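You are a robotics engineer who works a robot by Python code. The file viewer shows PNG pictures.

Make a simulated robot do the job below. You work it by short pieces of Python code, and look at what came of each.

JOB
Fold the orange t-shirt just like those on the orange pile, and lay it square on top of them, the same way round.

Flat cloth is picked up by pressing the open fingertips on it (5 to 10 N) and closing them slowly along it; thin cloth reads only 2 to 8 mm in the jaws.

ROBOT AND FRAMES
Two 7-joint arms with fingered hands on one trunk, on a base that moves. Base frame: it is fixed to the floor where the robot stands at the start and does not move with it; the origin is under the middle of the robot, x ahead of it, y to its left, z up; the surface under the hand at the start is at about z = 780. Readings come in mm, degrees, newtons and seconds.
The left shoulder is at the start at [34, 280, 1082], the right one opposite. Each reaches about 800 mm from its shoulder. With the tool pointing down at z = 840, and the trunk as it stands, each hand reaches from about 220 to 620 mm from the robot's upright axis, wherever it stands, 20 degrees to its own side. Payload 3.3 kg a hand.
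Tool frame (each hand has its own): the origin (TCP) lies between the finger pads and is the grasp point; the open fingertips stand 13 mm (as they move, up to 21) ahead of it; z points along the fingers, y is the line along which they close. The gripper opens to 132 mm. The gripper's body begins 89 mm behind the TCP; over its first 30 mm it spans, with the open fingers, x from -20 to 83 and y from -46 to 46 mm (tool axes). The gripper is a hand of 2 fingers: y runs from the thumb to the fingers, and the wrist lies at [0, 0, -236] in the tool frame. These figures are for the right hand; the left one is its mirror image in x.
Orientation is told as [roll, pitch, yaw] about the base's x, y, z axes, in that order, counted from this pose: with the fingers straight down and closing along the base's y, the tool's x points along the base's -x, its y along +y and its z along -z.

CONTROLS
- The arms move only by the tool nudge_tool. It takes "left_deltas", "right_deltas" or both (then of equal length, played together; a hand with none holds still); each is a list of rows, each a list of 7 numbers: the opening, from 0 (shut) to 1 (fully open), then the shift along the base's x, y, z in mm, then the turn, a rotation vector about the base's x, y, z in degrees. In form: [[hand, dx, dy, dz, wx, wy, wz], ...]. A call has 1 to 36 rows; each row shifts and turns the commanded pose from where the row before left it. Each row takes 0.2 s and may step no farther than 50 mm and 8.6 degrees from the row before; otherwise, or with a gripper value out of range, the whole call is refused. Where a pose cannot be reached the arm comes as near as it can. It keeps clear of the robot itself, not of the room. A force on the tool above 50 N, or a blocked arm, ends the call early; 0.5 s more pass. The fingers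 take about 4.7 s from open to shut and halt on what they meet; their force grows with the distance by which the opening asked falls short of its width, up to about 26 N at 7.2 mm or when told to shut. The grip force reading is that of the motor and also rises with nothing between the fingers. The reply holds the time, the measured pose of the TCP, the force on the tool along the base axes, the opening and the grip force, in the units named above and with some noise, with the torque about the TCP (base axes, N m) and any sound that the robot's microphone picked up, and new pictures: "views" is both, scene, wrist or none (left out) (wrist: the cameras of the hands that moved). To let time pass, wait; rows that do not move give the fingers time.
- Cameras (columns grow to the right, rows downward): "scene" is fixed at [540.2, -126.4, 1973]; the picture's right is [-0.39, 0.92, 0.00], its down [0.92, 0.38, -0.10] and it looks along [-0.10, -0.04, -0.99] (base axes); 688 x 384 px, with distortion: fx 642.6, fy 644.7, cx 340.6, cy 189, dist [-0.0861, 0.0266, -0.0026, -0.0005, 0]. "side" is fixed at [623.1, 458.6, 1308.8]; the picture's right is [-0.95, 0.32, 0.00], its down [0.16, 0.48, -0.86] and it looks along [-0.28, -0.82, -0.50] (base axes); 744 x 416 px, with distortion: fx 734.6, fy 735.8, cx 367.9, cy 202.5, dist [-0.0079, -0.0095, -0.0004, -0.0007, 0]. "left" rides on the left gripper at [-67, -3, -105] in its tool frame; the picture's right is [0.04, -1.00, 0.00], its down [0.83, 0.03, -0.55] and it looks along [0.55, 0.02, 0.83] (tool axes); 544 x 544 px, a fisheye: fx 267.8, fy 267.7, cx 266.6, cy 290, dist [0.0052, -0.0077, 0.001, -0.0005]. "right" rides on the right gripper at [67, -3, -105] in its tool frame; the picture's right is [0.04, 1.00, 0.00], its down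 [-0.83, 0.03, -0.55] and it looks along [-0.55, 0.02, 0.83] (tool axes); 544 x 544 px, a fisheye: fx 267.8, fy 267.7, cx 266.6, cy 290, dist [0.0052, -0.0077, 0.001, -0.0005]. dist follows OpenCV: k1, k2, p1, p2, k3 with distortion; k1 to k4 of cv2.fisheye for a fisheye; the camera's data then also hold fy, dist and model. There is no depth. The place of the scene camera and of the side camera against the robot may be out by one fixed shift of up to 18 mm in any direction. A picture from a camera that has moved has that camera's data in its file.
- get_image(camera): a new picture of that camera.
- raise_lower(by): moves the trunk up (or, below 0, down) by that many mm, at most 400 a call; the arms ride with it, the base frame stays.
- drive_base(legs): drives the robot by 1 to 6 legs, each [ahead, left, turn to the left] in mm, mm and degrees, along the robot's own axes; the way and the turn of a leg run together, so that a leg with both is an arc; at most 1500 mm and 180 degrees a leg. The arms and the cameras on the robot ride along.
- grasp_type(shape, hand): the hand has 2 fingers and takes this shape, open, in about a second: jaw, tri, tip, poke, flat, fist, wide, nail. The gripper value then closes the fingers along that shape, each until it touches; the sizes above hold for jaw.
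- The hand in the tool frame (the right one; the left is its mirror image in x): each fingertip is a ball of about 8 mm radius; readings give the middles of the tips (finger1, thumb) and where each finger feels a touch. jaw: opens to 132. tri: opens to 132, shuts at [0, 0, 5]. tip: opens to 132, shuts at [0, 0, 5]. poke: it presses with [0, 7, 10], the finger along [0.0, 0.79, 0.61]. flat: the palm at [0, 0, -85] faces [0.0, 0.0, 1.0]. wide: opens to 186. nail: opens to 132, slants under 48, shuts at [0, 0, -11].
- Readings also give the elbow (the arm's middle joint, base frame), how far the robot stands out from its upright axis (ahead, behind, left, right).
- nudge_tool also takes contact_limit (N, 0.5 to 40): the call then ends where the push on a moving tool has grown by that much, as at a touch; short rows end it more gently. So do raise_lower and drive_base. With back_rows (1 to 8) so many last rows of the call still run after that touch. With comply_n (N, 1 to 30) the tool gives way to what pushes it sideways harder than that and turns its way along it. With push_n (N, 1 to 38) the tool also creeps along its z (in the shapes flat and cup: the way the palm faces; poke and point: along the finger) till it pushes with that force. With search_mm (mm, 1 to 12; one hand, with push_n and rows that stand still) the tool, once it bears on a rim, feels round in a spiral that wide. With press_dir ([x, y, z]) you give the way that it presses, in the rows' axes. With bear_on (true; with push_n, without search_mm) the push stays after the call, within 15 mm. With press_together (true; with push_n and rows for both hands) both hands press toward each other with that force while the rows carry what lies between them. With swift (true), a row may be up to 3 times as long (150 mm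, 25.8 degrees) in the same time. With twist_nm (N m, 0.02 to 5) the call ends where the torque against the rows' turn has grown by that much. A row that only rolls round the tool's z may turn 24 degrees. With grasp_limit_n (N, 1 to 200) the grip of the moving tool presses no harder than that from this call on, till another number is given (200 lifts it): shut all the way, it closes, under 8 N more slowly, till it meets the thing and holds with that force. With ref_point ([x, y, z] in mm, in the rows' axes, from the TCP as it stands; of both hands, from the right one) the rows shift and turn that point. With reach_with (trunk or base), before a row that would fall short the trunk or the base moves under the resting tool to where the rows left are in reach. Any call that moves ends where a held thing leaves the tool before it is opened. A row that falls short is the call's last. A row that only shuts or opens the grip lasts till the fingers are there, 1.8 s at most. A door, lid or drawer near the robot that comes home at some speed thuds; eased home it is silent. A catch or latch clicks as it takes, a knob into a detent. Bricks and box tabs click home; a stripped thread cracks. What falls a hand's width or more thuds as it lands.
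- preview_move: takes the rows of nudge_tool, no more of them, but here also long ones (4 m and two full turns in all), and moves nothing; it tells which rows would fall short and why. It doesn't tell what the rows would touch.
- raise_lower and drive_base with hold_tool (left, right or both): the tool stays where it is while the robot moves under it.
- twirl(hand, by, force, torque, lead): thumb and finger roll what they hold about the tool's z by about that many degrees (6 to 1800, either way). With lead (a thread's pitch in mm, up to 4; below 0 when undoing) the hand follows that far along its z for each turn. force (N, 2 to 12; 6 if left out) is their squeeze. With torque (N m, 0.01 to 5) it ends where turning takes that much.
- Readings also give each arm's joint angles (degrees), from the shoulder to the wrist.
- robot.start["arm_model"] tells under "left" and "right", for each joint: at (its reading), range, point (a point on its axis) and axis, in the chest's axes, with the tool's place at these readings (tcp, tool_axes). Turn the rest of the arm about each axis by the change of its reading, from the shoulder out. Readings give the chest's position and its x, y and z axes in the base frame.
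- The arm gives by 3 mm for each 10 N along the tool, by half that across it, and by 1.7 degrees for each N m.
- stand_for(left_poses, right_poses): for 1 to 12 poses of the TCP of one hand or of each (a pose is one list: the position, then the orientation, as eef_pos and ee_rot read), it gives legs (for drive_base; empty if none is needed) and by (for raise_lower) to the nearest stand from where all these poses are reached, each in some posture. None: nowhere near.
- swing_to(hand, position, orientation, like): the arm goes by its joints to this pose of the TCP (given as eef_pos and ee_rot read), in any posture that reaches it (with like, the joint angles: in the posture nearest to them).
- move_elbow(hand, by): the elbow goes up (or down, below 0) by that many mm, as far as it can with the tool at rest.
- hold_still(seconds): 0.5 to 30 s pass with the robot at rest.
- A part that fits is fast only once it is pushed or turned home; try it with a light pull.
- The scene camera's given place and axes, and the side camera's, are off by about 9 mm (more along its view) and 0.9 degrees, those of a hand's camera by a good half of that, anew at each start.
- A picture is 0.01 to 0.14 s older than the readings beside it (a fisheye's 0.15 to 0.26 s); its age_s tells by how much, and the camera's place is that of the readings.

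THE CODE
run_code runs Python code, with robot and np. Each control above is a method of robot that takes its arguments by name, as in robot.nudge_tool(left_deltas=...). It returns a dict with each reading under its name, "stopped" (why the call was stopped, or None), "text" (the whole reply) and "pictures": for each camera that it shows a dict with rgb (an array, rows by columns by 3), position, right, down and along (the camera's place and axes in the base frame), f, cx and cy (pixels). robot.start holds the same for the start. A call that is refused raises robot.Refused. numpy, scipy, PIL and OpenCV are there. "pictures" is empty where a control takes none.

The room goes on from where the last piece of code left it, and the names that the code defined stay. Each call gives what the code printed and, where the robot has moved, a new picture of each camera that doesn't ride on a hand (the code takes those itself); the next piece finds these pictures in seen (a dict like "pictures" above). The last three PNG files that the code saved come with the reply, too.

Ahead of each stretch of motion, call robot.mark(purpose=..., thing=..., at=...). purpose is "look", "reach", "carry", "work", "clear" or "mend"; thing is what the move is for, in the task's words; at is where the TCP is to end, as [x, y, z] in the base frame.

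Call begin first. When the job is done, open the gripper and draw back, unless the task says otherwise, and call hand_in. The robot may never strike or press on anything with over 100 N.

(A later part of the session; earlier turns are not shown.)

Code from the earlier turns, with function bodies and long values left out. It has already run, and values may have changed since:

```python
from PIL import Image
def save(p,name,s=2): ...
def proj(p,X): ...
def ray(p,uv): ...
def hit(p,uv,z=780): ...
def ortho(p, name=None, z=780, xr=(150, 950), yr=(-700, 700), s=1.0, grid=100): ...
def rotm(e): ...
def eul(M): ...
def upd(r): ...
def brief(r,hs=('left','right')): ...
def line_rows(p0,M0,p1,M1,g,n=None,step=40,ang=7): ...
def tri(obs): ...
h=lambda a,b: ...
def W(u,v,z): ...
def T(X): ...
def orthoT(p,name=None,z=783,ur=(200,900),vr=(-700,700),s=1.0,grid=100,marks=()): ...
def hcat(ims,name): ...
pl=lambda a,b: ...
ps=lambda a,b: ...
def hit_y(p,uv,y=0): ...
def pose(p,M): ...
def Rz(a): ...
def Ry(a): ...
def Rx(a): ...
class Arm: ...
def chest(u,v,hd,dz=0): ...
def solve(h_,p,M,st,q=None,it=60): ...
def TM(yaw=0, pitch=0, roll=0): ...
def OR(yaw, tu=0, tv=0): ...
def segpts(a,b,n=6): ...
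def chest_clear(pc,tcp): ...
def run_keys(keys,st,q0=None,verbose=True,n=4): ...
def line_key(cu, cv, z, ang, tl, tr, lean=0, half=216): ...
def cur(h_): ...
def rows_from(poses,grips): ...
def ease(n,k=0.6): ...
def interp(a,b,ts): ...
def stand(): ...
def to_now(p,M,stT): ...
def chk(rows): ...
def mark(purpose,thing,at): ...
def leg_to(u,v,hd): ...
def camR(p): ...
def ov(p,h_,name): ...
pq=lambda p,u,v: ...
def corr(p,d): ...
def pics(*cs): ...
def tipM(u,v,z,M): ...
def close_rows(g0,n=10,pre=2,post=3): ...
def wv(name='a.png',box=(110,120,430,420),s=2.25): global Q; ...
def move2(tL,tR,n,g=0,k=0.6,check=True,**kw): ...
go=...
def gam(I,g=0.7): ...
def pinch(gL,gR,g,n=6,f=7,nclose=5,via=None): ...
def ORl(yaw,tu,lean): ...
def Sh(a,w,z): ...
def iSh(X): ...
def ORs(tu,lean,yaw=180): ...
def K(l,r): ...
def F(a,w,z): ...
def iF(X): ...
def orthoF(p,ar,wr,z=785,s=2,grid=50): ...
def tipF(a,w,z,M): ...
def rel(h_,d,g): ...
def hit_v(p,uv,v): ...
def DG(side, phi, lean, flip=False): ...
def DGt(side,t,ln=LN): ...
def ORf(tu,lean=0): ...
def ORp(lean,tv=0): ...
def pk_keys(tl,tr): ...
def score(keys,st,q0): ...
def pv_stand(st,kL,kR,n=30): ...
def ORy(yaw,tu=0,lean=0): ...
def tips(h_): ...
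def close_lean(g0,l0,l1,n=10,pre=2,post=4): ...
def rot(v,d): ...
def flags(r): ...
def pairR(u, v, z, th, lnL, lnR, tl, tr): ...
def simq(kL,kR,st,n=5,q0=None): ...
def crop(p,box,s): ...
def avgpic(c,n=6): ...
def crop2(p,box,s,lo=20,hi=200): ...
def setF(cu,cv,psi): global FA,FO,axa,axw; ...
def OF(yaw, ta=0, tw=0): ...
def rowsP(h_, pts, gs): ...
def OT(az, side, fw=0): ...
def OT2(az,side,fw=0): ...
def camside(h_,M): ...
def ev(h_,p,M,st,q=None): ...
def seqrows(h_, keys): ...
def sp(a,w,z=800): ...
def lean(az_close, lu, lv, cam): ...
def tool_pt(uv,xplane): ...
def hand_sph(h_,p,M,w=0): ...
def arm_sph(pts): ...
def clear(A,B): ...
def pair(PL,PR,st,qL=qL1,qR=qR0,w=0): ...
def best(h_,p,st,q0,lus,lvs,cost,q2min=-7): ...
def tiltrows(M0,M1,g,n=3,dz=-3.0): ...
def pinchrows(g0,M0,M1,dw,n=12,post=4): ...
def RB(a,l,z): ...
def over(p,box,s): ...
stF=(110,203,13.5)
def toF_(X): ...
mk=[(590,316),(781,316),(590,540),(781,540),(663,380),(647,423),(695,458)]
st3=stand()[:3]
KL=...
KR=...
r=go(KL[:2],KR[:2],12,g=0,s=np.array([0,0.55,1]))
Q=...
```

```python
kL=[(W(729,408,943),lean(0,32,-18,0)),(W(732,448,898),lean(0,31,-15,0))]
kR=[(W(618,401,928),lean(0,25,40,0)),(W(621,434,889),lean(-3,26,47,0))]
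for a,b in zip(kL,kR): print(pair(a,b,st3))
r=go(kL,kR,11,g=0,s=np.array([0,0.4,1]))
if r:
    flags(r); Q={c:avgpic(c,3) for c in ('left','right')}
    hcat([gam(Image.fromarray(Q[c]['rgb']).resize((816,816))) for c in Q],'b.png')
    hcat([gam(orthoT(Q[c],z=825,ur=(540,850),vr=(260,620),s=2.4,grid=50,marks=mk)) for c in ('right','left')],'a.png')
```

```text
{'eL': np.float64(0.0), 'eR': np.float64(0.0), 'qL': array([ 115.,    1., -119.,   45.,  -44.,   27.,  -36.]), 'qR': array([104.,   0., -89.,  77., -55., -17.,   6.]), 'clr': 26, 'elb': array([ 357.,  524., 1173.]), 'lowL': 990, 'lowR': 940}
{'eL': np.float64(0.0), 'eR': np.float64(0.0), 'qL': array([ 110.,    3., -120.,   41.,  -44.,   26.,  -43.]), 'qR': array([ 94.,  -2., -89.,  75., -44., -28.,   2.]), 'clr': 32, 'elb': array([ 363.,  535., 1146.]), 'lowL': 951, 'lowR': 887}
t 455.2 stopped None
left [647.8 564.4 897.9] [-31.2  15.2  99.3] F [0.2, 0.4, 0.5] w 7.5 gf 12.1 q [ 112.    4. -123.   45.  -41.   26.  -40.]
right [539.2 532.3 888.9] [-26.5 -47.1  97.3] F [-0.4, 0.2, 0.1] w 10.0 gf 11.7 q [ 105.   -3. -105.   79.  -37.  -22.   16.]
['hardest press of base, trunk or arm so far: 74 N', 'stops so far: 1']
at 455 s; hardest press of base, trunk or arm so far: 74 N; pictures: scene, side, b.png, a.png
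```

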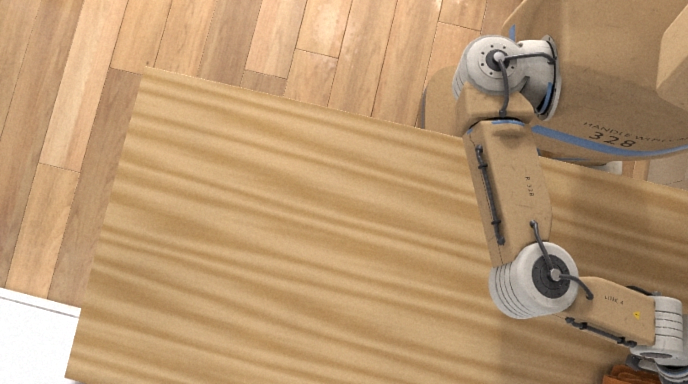

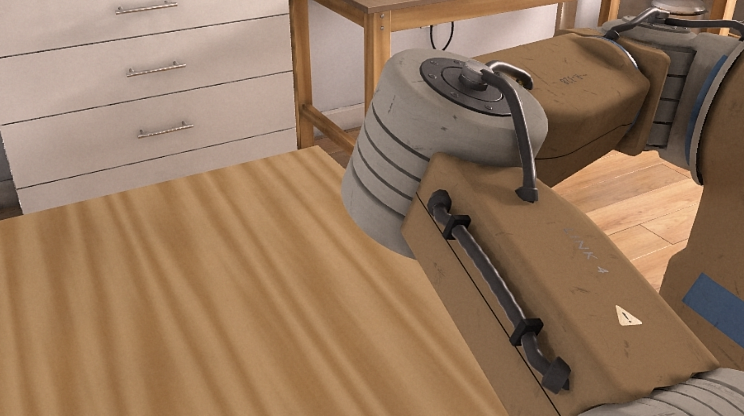

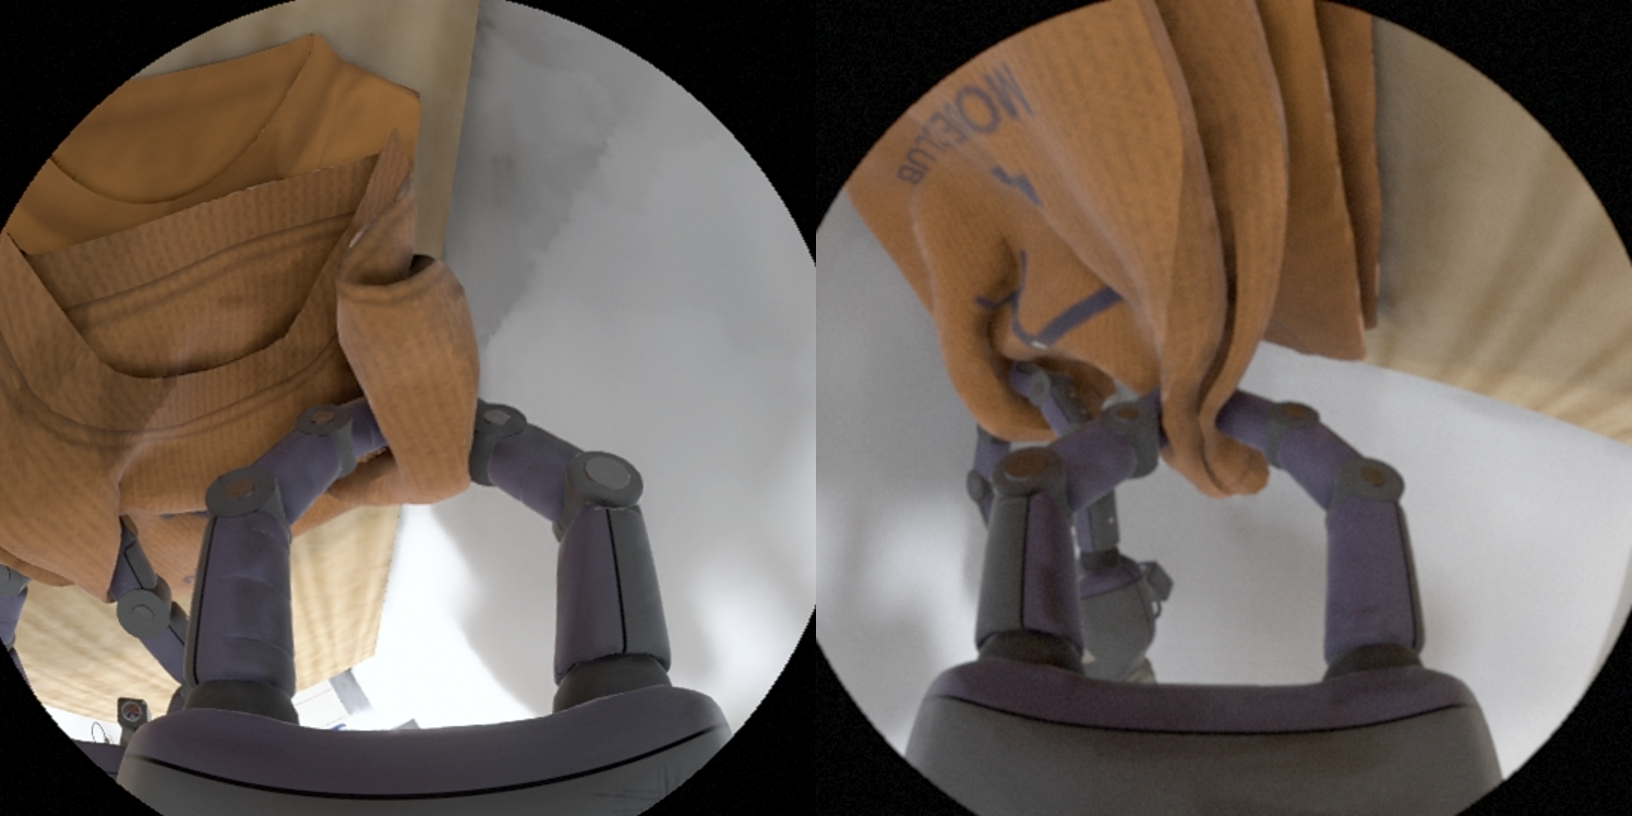

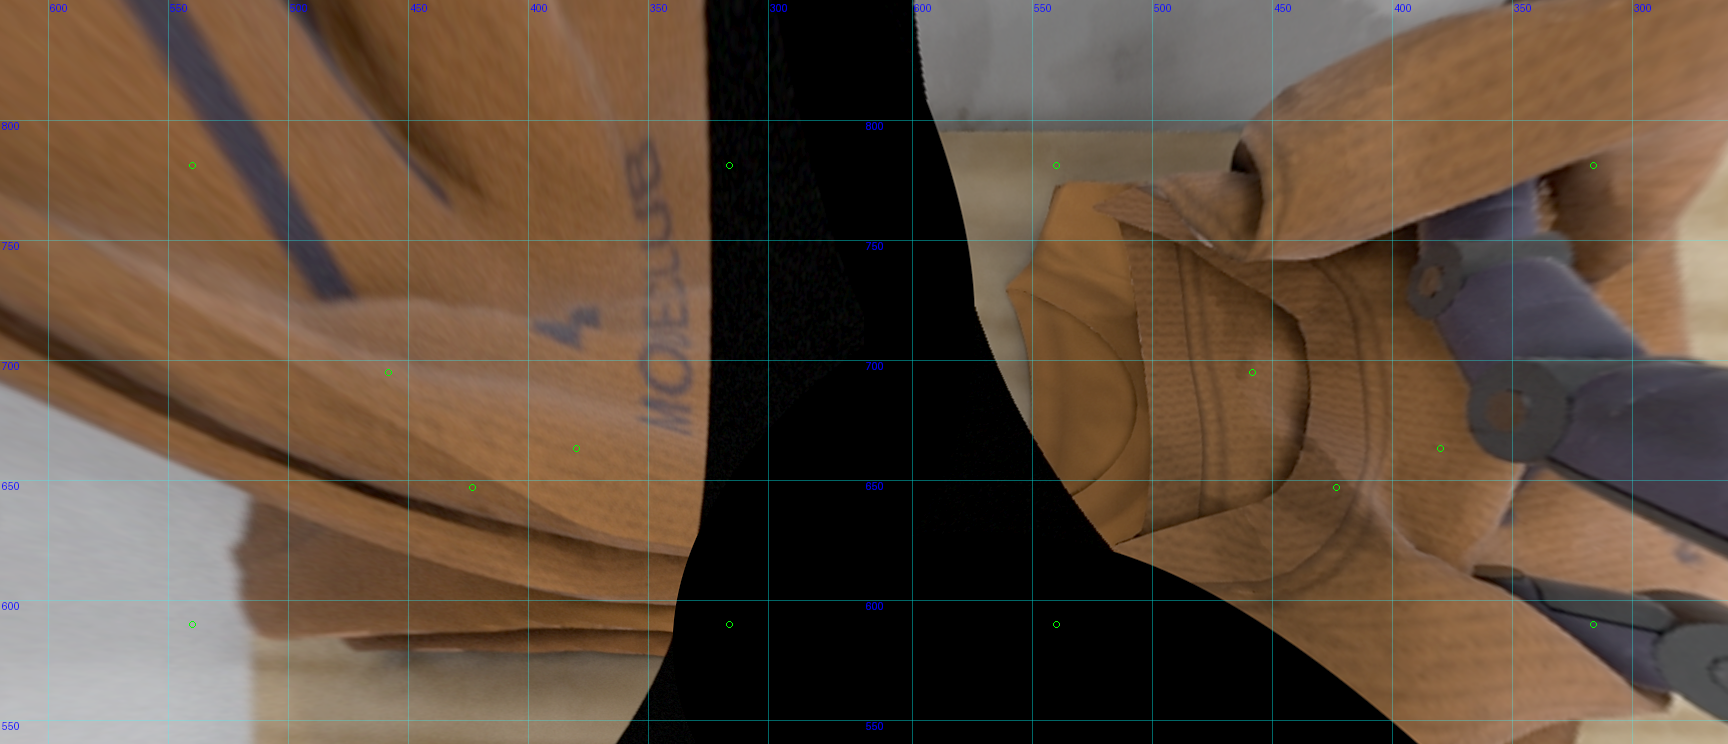

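```python
S=avgpic('scene',8)
hcat([crop(S,(570,330,688,384),8),gam(orthoT(S,z=825,ur=(540,700),vr=(260,420),s=4,grid=25,marks=mk))],'a.png')
print(T(Q['right']['position']),T(Q['left']['position']))
```

```text
[566.31352047 315.69497832 907.95299103] [678.53165543 533.92690973 967.67933363]
at 455 s; hardest press of base, trunk or arm so far: 74 N; pictures: a.png
```

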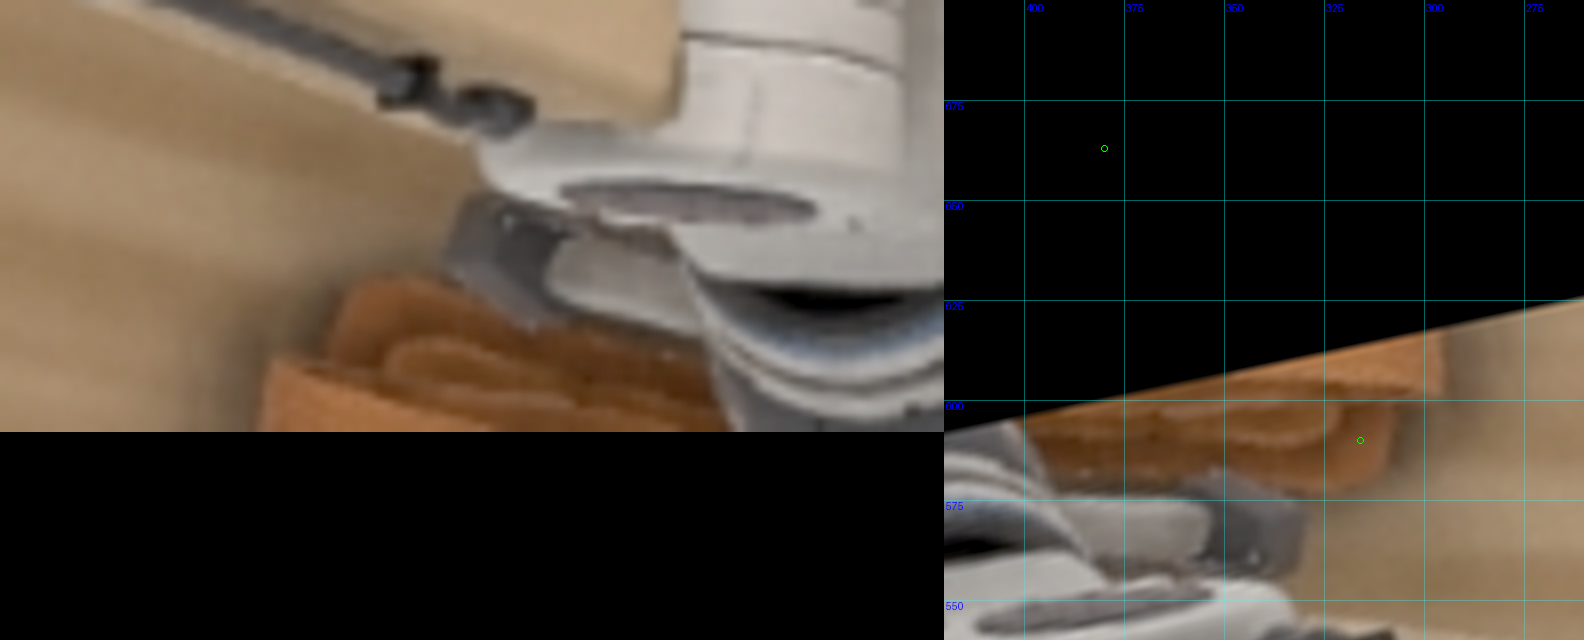

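```python
kL=[(W(733,468,874),lean(0,29,-14,0)),(W(735,481,850),lean(0,28,-12,0))]
kR=[(W(622,457,870),lean(-5,24,51,0)),(W(624,470,849),lean(-7,22,54,0))]
for a,b in zip(kL,kR): print(pair(a,b,st3))
r=go(kL,kR,9,g=0,s=np.array([0,0.55,1]))
if r:
    flags(r); Q={c:avgpic(c,3) for c in ('left','right')}; S=avgpic('scene',6)
    print(T(cur('left')[0]),T(cur('right')[0]))
    hcat([gam(Image.fromarray(Q[c]['rgb']).resize((816,816))) for c in Q],'b.png')
    hcat([gam(orthoT(S,z=825,ur=(540,700),vr=(260,420),s=4,grid=25,marks=mk)),gam(orthoT(Q['left'],z=835,ur=(540,850),vr=(260,620),s=2.4,grid=50,marks=mk))],'a.png')
```

```text
{'eL': np.float64(0.0), 'eR': np.float64(0.0), 'qL': array([ 105.,    0., -122.,   31.,  -45.,   31.,  -49.]), 'qR': array([ 89.,  -4., -90.,  70., -36., -29.,  -3.]), 'clr': 31, 'elb': array([ 369.,  523., 1125.]), 'lowL': 930, 'lowR': 861}
{'eL': np.float64(0.0), 'eR': np.float64(0.0), 'qL': array([ 102.,   -2., -129.,   25.,  -42.,   36.,  -48.]), 'qR': array([ 84.,  -5., -90.,  66., -29., -28.,  -8.]), 'clr': 30, 'elb': array([ 373.,  512., 1106.]), 'lowL': 910, 'lowR': 835}
t 458.1 stopped None
left [643.8 597.6 849.6] [-27.9  11.7  99.4] F [0.6, 0.1, 1.0] w 7.5 gf 11.7 q [ 105.   -0. -131.   33.  -39.   34.  -43.]
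right [537.1 567.5 848.7] [-21.6 -53.8  92.3] F [-0.1, -0.3, 0.9] w 10.0 gf 11.9 q [  95.   -7. -108.   69.  -24.  -23.   11.]
['hardest press of base, trunk or arm so far: 74 N', 'stops so far: 1']
[734.4452517  481.86551262 849.6       ] [624.21973527 469.98125718 848.7       ]
at 458 s; hardest press of base, trunk or arm so far: 74 N; pictures: scene, side, b.png, a.png
```

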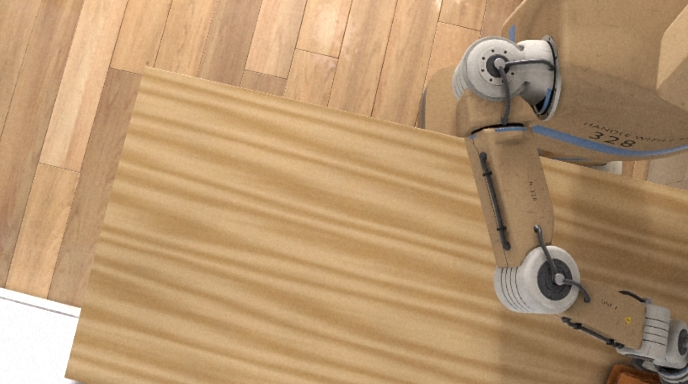

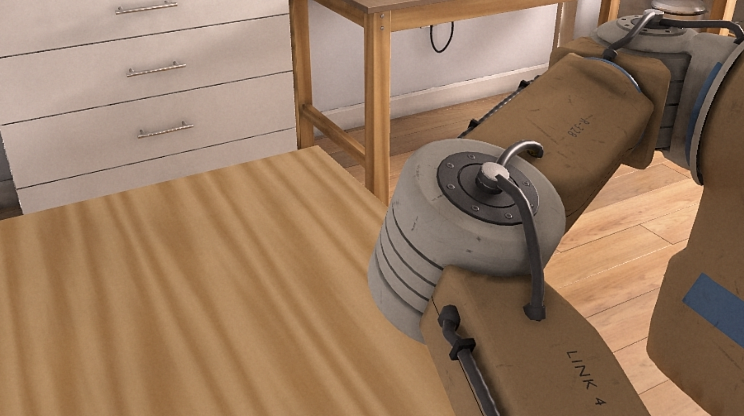

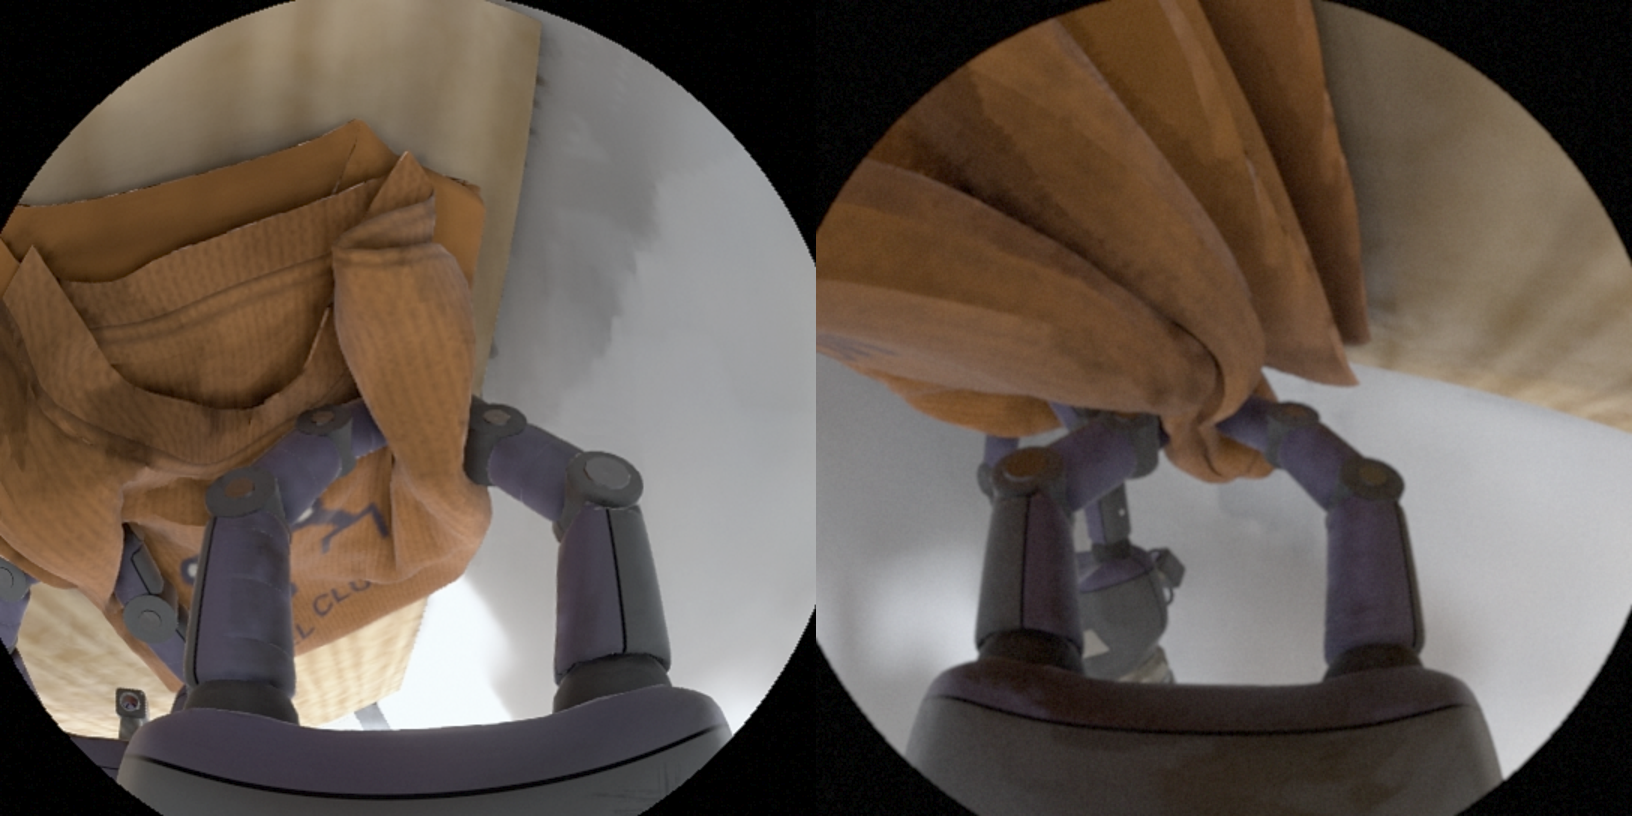

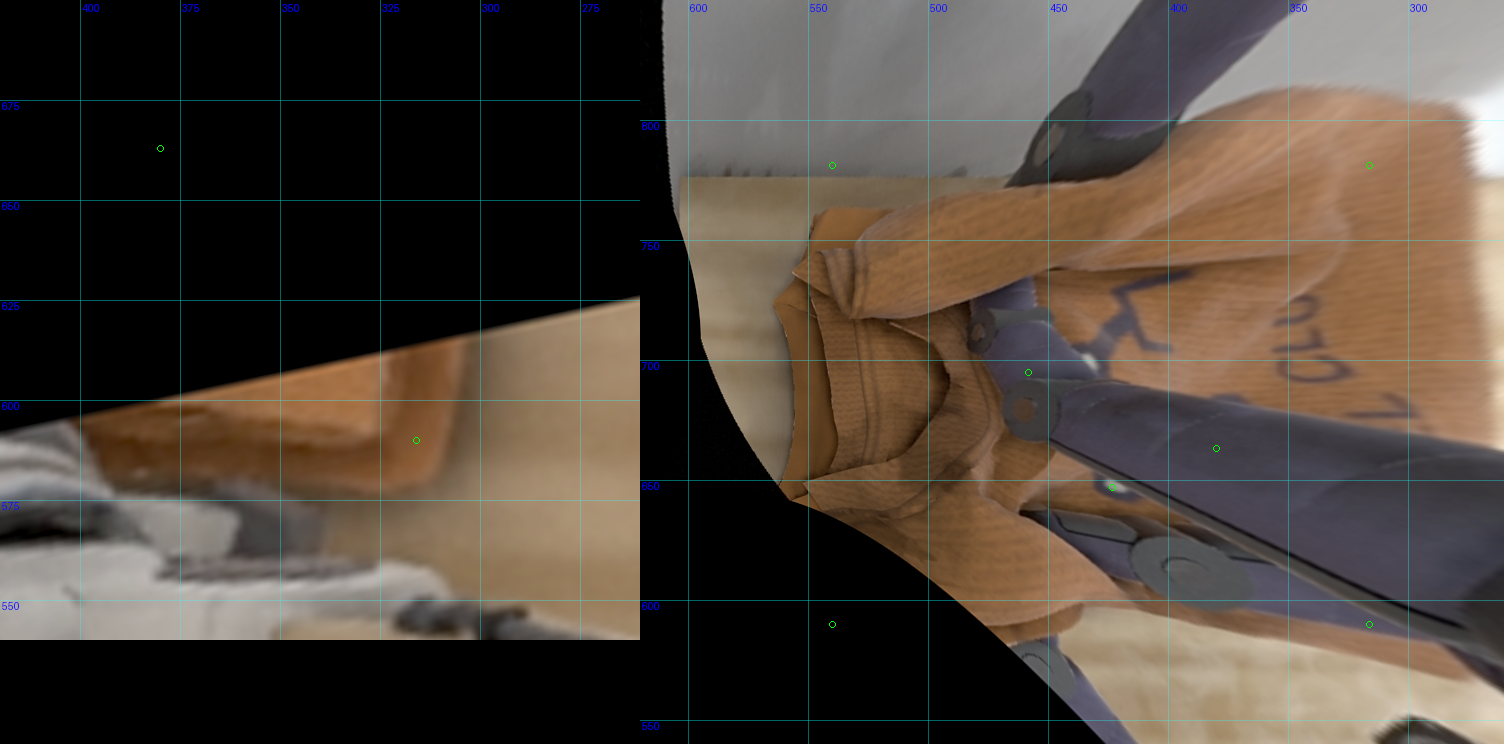

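```python
pL,ML=cur('left'); pR,MR=cur('right')
L1=(pL+W(5,1,5),ML); R1=(pR+W(-6,1,3),MR)
print(pair(L1,R1,st3,w=40))
mark('clear','orange t-shirt',L1[0])
rl=rows_from([cur('left')]+interp(cur('left'),L1,[0,0.1,0.3,0.55,0.8,1,1,1]),list(np.linspace(0.08,0.31,6))+[0.31]*2)
rr=rows_from([cur('right')]+interp(cur('right'),R1,[0,0.1,0.3,0.55,0.8,1,1,1]),list(np.linspace(0.08,0.31,6))+[0.31]*2)
t=robot.preview_move(left_deltas=rl,right_deltas=rr)['text']; print(t[:100])
if 'every row' in t:
    r=upd(robot.nudge_tool(left_deltas=rl,right_deltas=rr,contact_limit=8)); brief(r); flags(r)
    Q={c:avgpic(c,3) for c in ('left','right')}
    hcat([gam(Image.fromarray(Q[c]['rgb']).resize((816,816))) for c in Q],'b.png')
    gam(orthoT(Q['left'],z=838,ur=(540,850),vr=(260,620),s=2.4,grid=50,marks=mk)).save('a.png')
```

```text
{'eL': np.float64(0.0), 'eR': np.float64(0.0), 'qL': array([ 102.,   -4., -136.,   22.,  -36.,   41.,  -42.]), 'qR': array([ 84.,  -6., -90.,  68., -30., -29.,  -7.]), 'clr': 18, 'elb': array([ 374.,  505., 1103.]), 'lowL': 915, 'lowR': 838}
every row is in reach
left fingertips at the last pose, as now bent (base frame): [[644.0, 597.0, 84
t 460.7 stopped None
left [649.  598.9 854.4] [-27.8  11.7  99.4] F [0.3, 0.4, 0.8] w 26.5 gf 5.3 q [ 104.   -3. -135.   26.  -37.   39.  -42.]
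right [531.2 567.5 851.7] [-21.5 -53.8  92.2] F [-0.1, 0.3, 0.2] w 40.5 gf 0.1 q [  96.   -7. -107.   71.  -25.  -24.   12.]
['hardest press of base, trunk or arm so far: 74 N', 'stops so far: 1']
at 461 s; hardest press of base, trunk or arm so far: 74 N; pictures: scene, side, b.png, a.png
```

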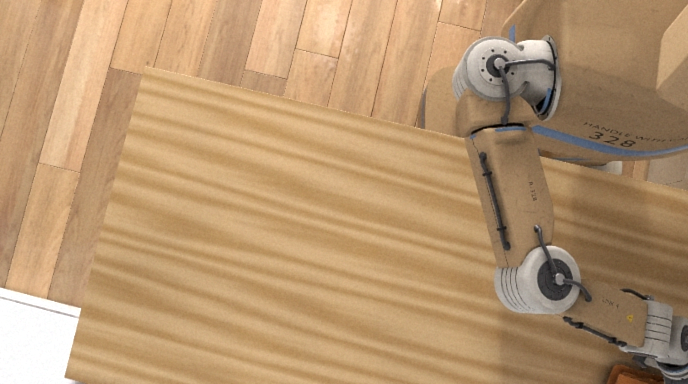

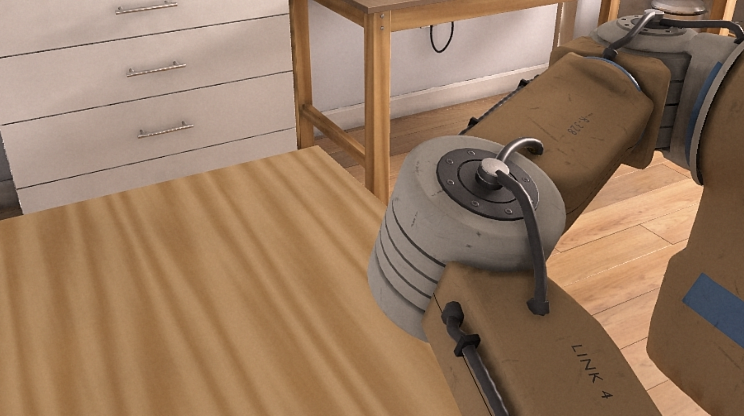

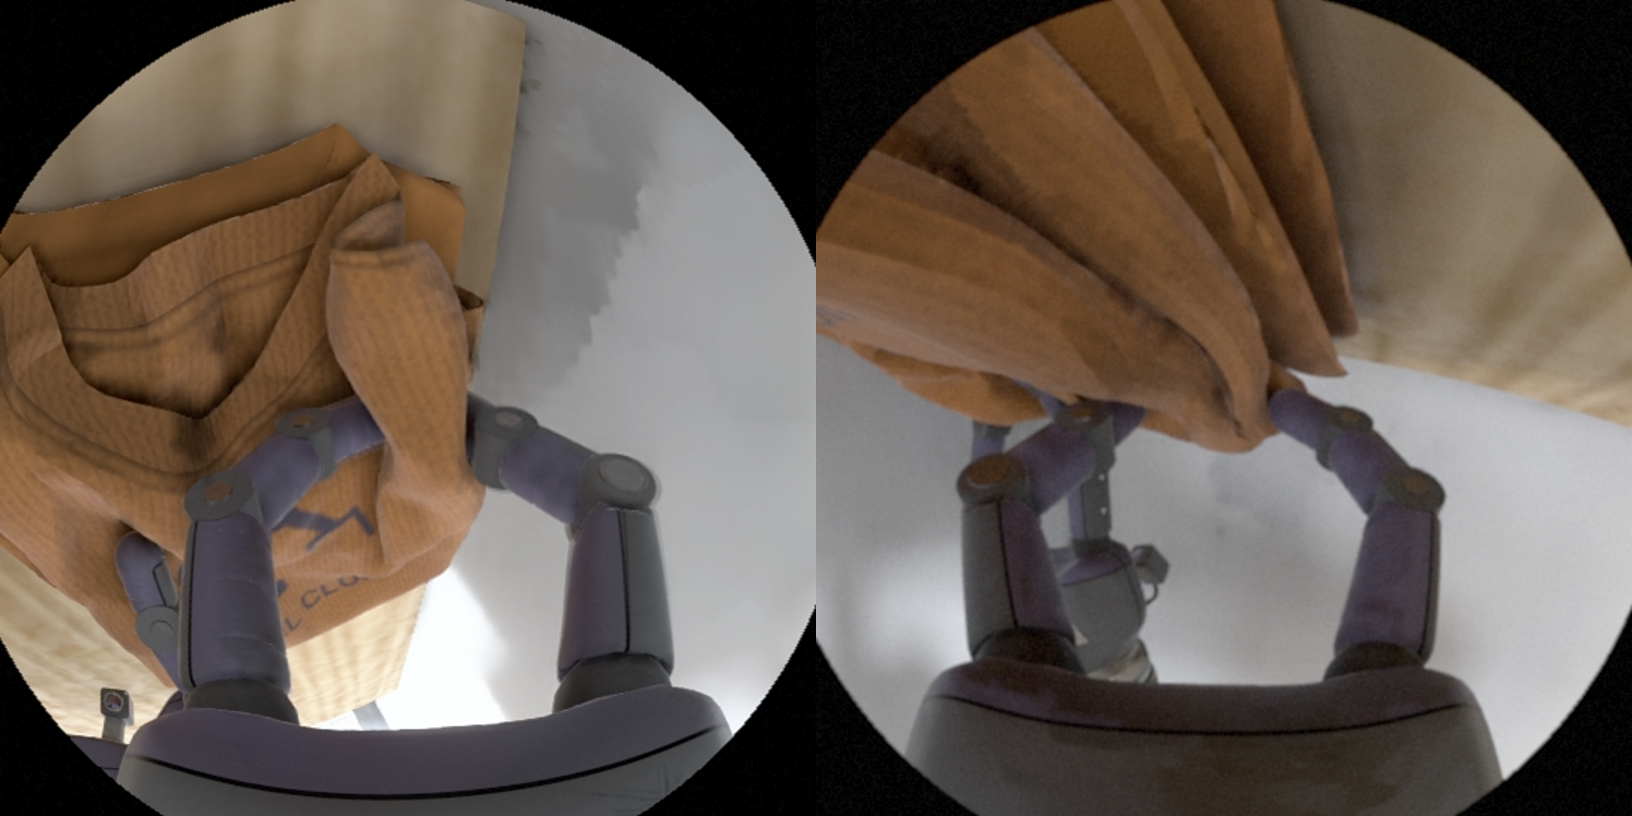

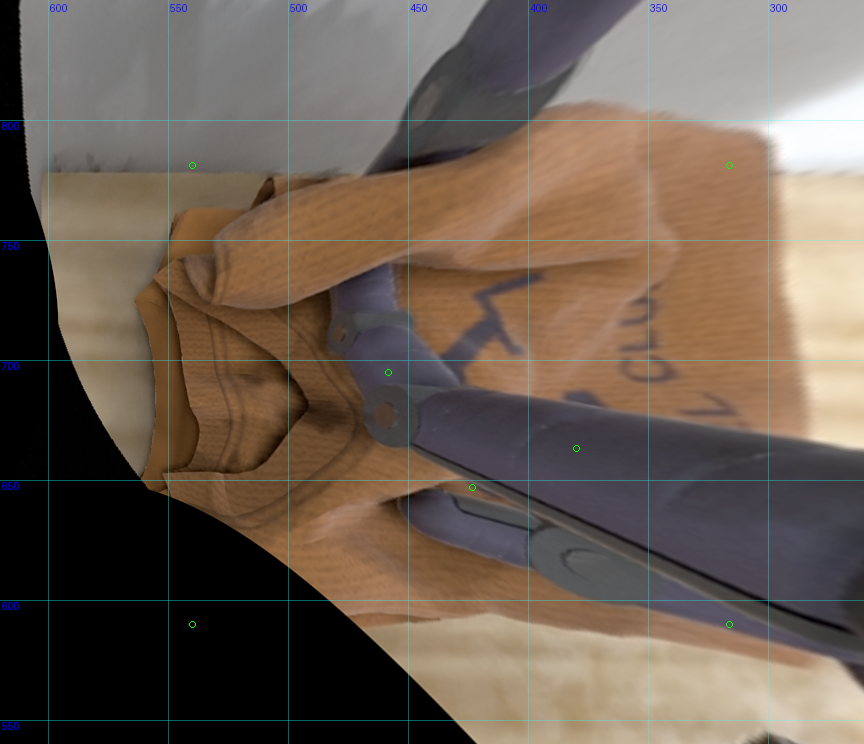

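```python
print(r['left_fingertips'],[l for l in r['text'].split('\n') if 'touch' in l])
Q={c:avgpic(c,3) for c in ('left','right')}
hcat([gam(Image.fromarray(Q[c]['rgb']).resize((816,816))) for c in Q],'b.png')
print(robot.preview_move(left_deltas=[[0.31,0,0,1,0,0,0]])['text'])
```

```text
[[-0.1, 10.6, 0.2], [-1.0, -13.2, -0.6]] []
every row is in reach
left fingertips at the last pose, as now bent (base frame): [[638.0, 595.0, 846.0], [662.0, 602.0, 860.0]]
at 461 s; hardest press of base, trunk or arm so far: 74 N; pictures: scene, side, b.png
```

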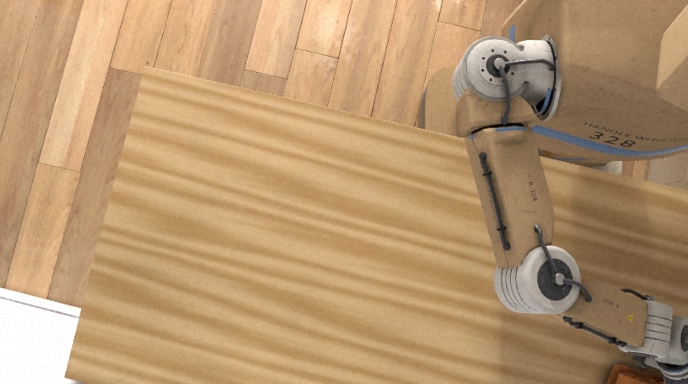

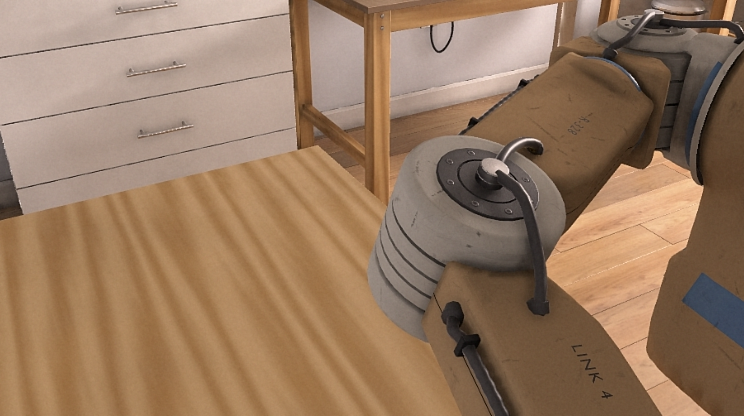

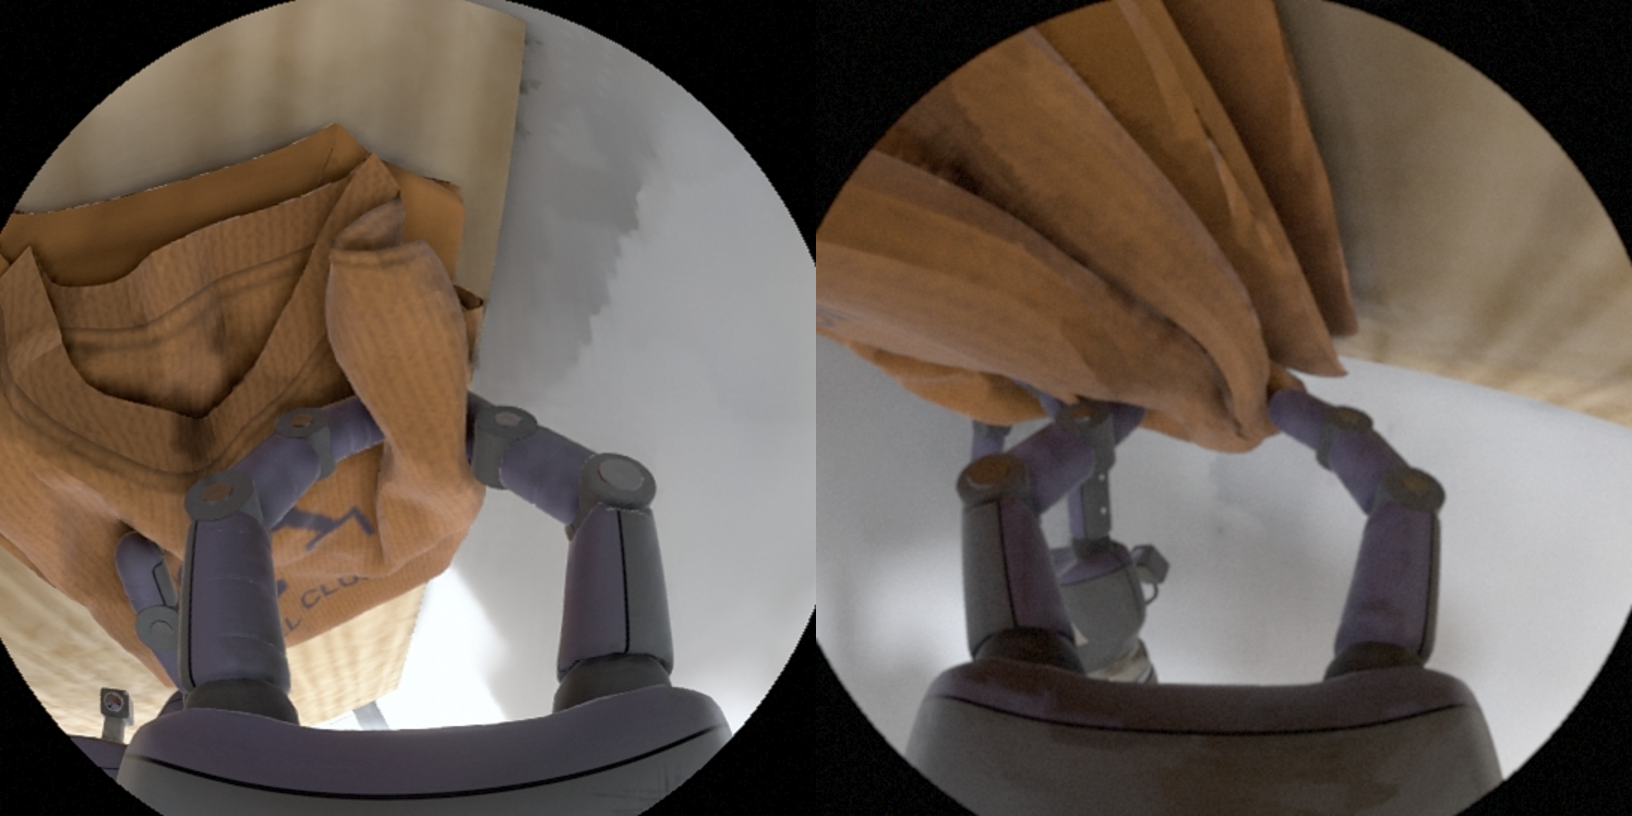

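```python
Q={c:avgpic(c,8) for c in ('left','right')}
hcat([crop2(Q['left'],(160,190,380,390),4.5,10,190),crop2(Q['right'],(40,210,240,390),4.5,10,170)],'a.png')
```

```text
at 461 s; hardest press of base, trunk or arm so far: 74 N; pictures: a.png
```

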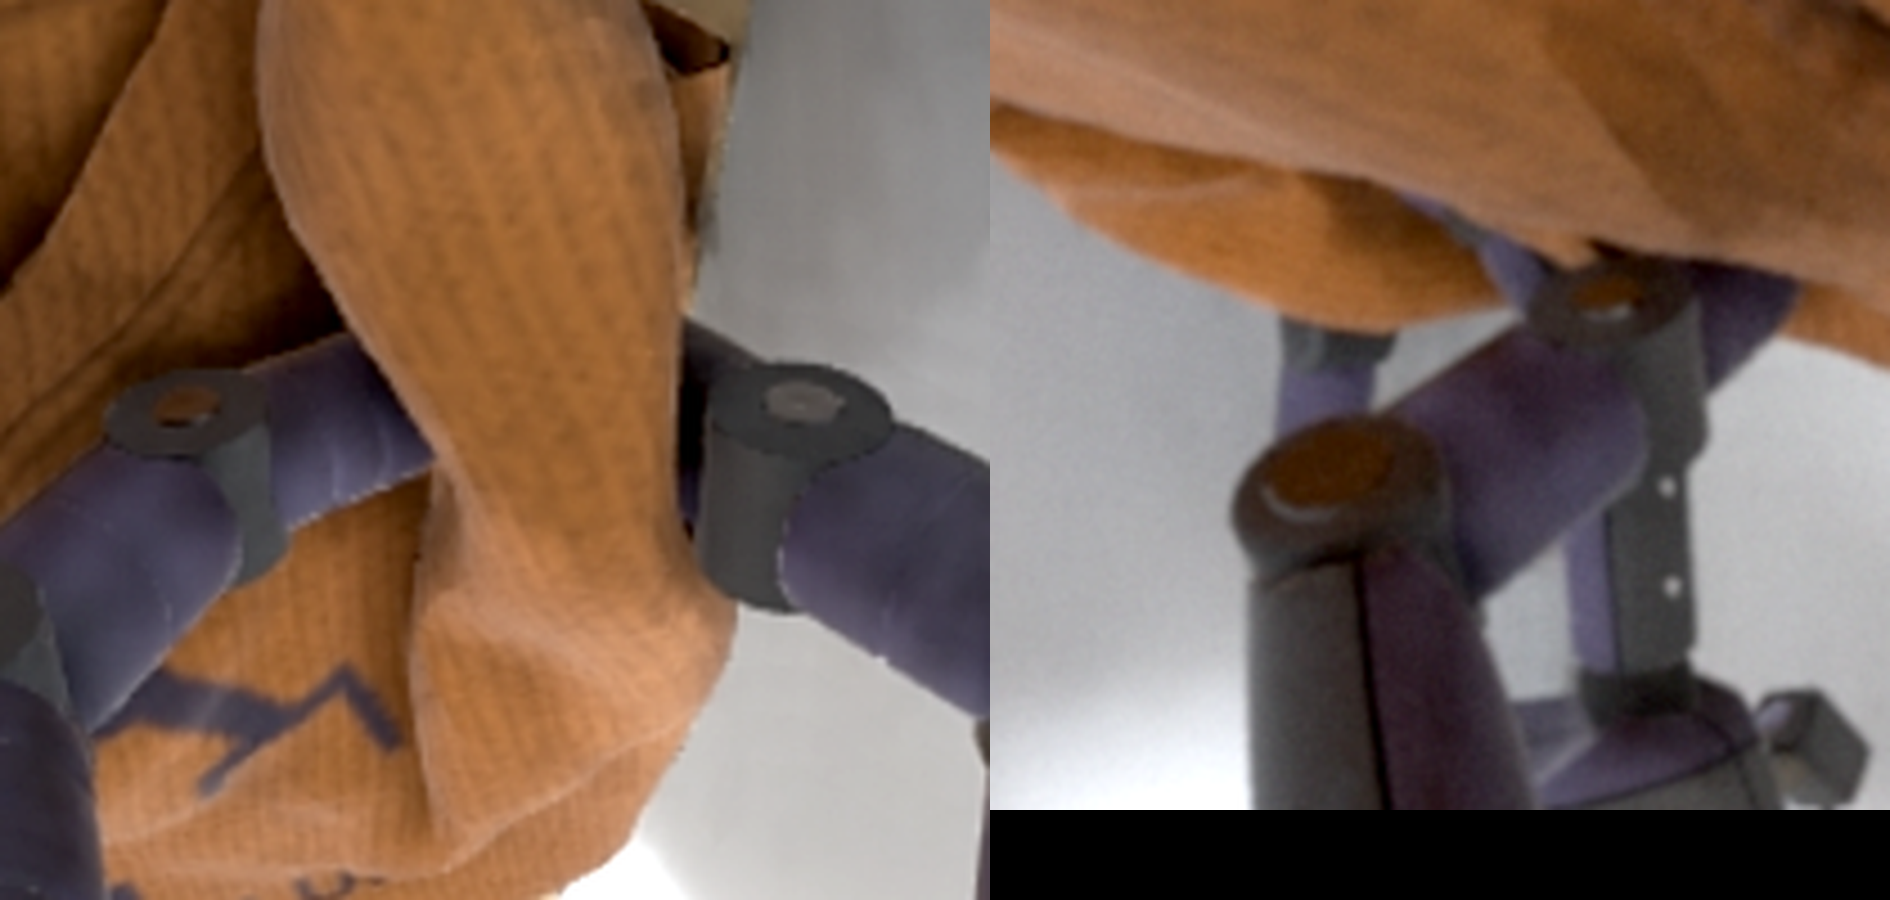

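```python
kR=[(W(600,470,858),lean(-7,22,53,0)),(W(575,455,885),lean(-5,23,49,0)),(W(570,420,925),lean(-3,25,42,0))]
for b in kR: print(pair(cur('left'),b,st3,w=40))
mark('clear','orange t-shirt',kR[-1][0])
r=go(None,kR,9,g=0.31)
if r:
    flags(r); print(r['left_fingertips']); Q={c:avgpic(c,4) for c in ('left','right')}
    hcat([gam(Image.fromarray(Q[c]['rgb']).resize((816,816))) for c in Q],'b.png')
```

```text
{'eL': np.float64(0.0), 'eR': np.float64(0.0), 'qL': array([ 102.,   -4., -137.,   22.,  -36.,   42.,  -41.]), 'qR': array([ 86.,  -5., -90.,  72., -34., -33.,  -3.]), 'clr': 32, 'elb': array([ 374.,  504., 1102.]), 'lowL': 915, 'lowR': 846}
{'eL': np.float64(0.0), 'eR': np.float64(0.0), 'qL': array([ 102.,   -4., -137.,   22.,  -36.,   42.,  -41.]), 'qR': array([ 92.,  -5., -88.,  80., -46., -34.,   7.]), 'clr': 61, 'elb': array([ 374.,  504., 1102.]), 'lowL': 915, 'lowR': 880}
{'eL': np.float64(0.0), 'eR': np.float64(0.0), 'qL': array([ 102.,   -4., -137.,   22.,  -36.,   42.,  -41.]), 'qR': array([106.,  -4., -91.,  85., -57., -24.,  21.]), 'clr': 78, 'elb': array([ 374.,  504., 1102.]), 'lowL': 915, 'lowR': 934}
t 463.3 stopped None
left [649.  598.8 854.8] [-27.9  11.7  99.4] F [0.3, 0.3, 0.8] w 18.5 gf 0.3 q [ 104.   -3. -135.   26.  -37.   39.  -42.]
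right [491.9 508.8 925.8] [-25.2 -42.3  96.6] F [-0.1, 0.4, 0.3] w 40.5 gf 0.1 q [111.  -4. -97.  88. -53. -22.  26.]
['hardest press of base, trunk or arm so far: 74 N', 'stops so far: 1']
[[0.4, 16.7, 5.7], [-0.5, -14.7, 4.2]]
at 463 s; hardest press of base, trunk or arm so far: 74 N; pictures: scene, side, b.png
```

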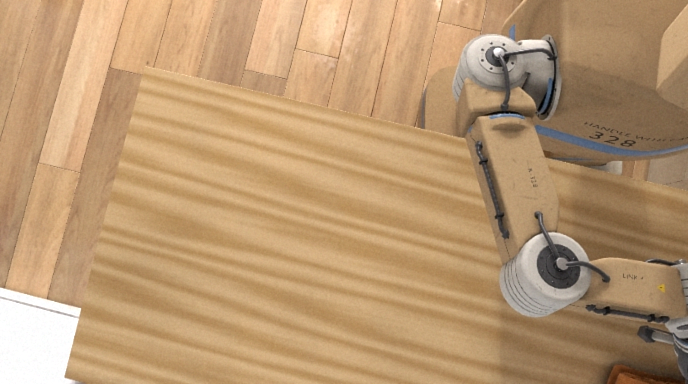

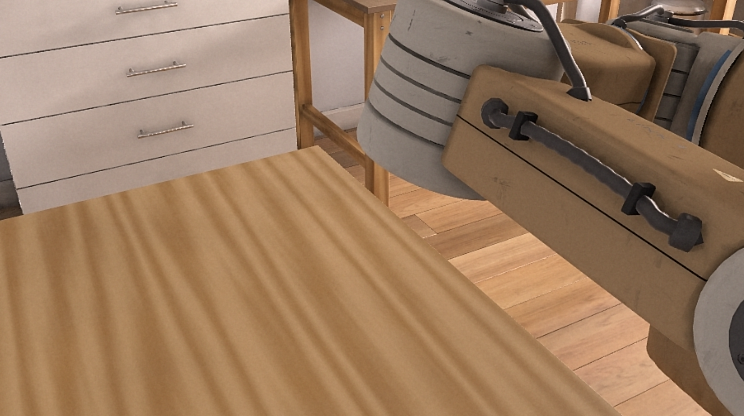

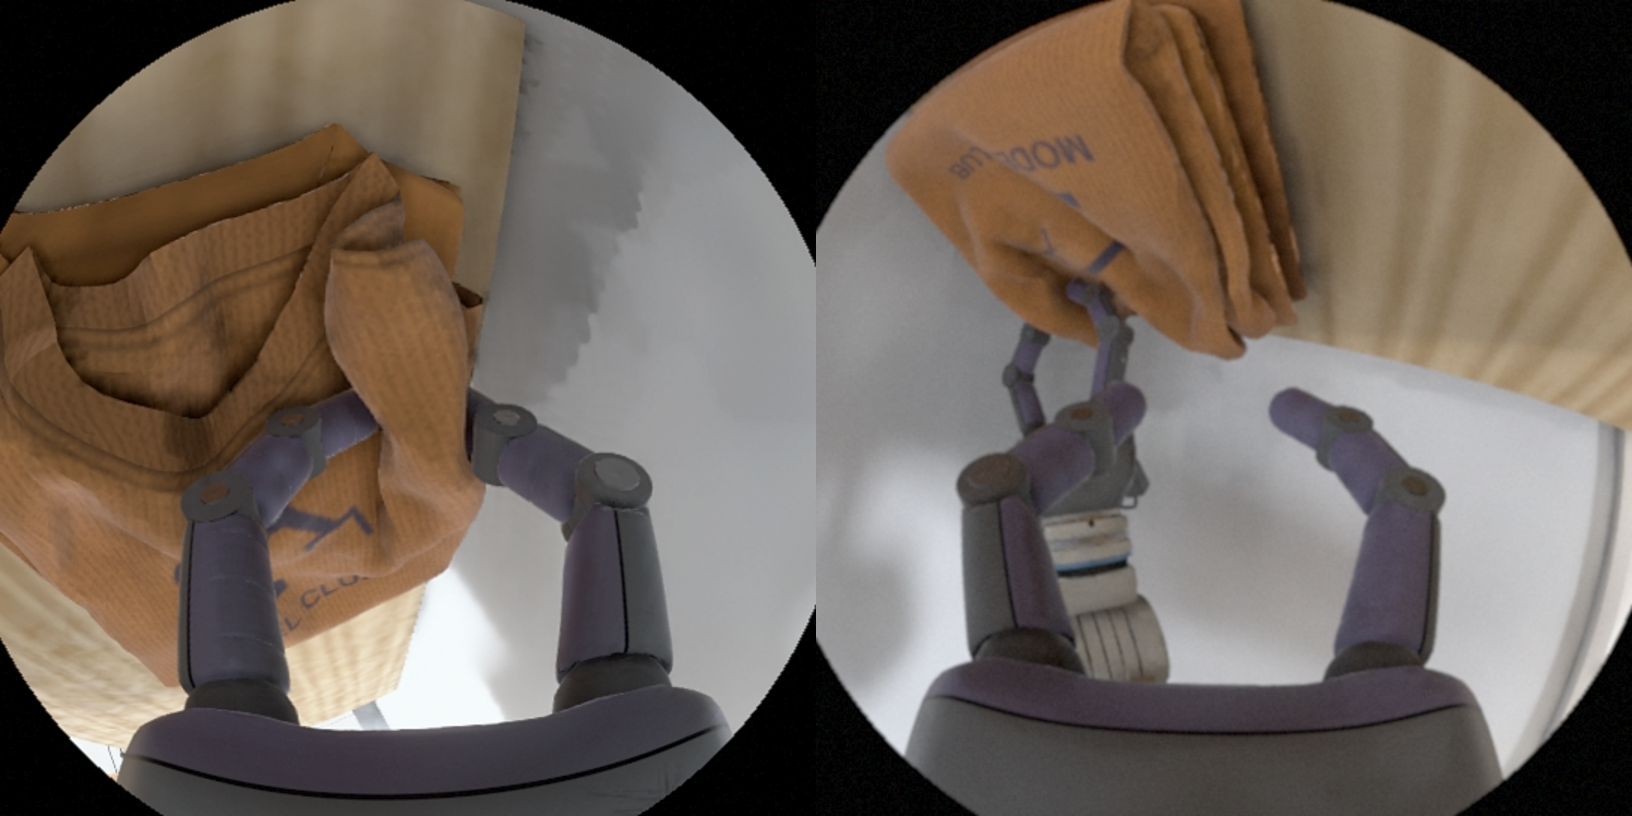

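```python
L2=(W(753,483,869),lean(0,36,-12,0))
print(pair(L2,cur('right'),st3,w=58))
rl=rows_from([cur('left')]+interp(cur('left'),L2,list(np.linspace(0,1,9)[1:])+[1,1]),list(np.linspace(0.2,0.45,8))+[0.45]*2)
mark('clear','orange t-shirt',L2[0])
t=robot.preview_move(left_deltas=rl)['text']; print(t[:100])
if 'every row' in t:
    r=upd(robot.nudge_tool(left_deltas=rl)); brief(r); flags(r); print(r['left_fingertips'])
    Q={c:avgpic(c,3) for c in ('left','right')}
    hcat([gam(Image.fromarray(Q[c]['rgb']).resize((816,816))) for c in Q],'b.png')
```

```text
{'eL': np.float64(0.0), 'eR': np.float64(0.0), 'qL': array([ 104.,    5., -119.,   39.,  -40.,   19.,  -48.]), 'qR': array([106.,  -4., -91.,  86., -57., -25.,  21.]), 'clr': 76, 'elb': array([ 365.,  547., 1121.]), 'lowL': 918, 'lowR': 934}
every row is in reach
left fingertips at the last pose, as now bent (base frame): [[652.0, 597.0, 85
t 466.1 stopped None
left [662.1 602.3 868.6] [-35.8  12.1  99.8] F [0.1, 0.4, 0.7] w 58.8 gf 0.2 q [ 106.    6. -124.   43.  -36.   20.  -43.]
right [492.2 509.2 925.2] [-25.2 -42.2  96.6] F [-0.1, 0.4, 0.1] w 40.5 gf 0.1 q [111.  -4. -97.  88. -53. -22.  26.]
['hardest press of base, trunk or arm so far: 74 N', 'stops so far: 1']
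[[-0.3, 36.9, 5.8], [0.0, -37.7, 4.9]]
at 466 s; hardest press of base, trunk or arm so far: 74 N; pictures: scene, side, b.png
```

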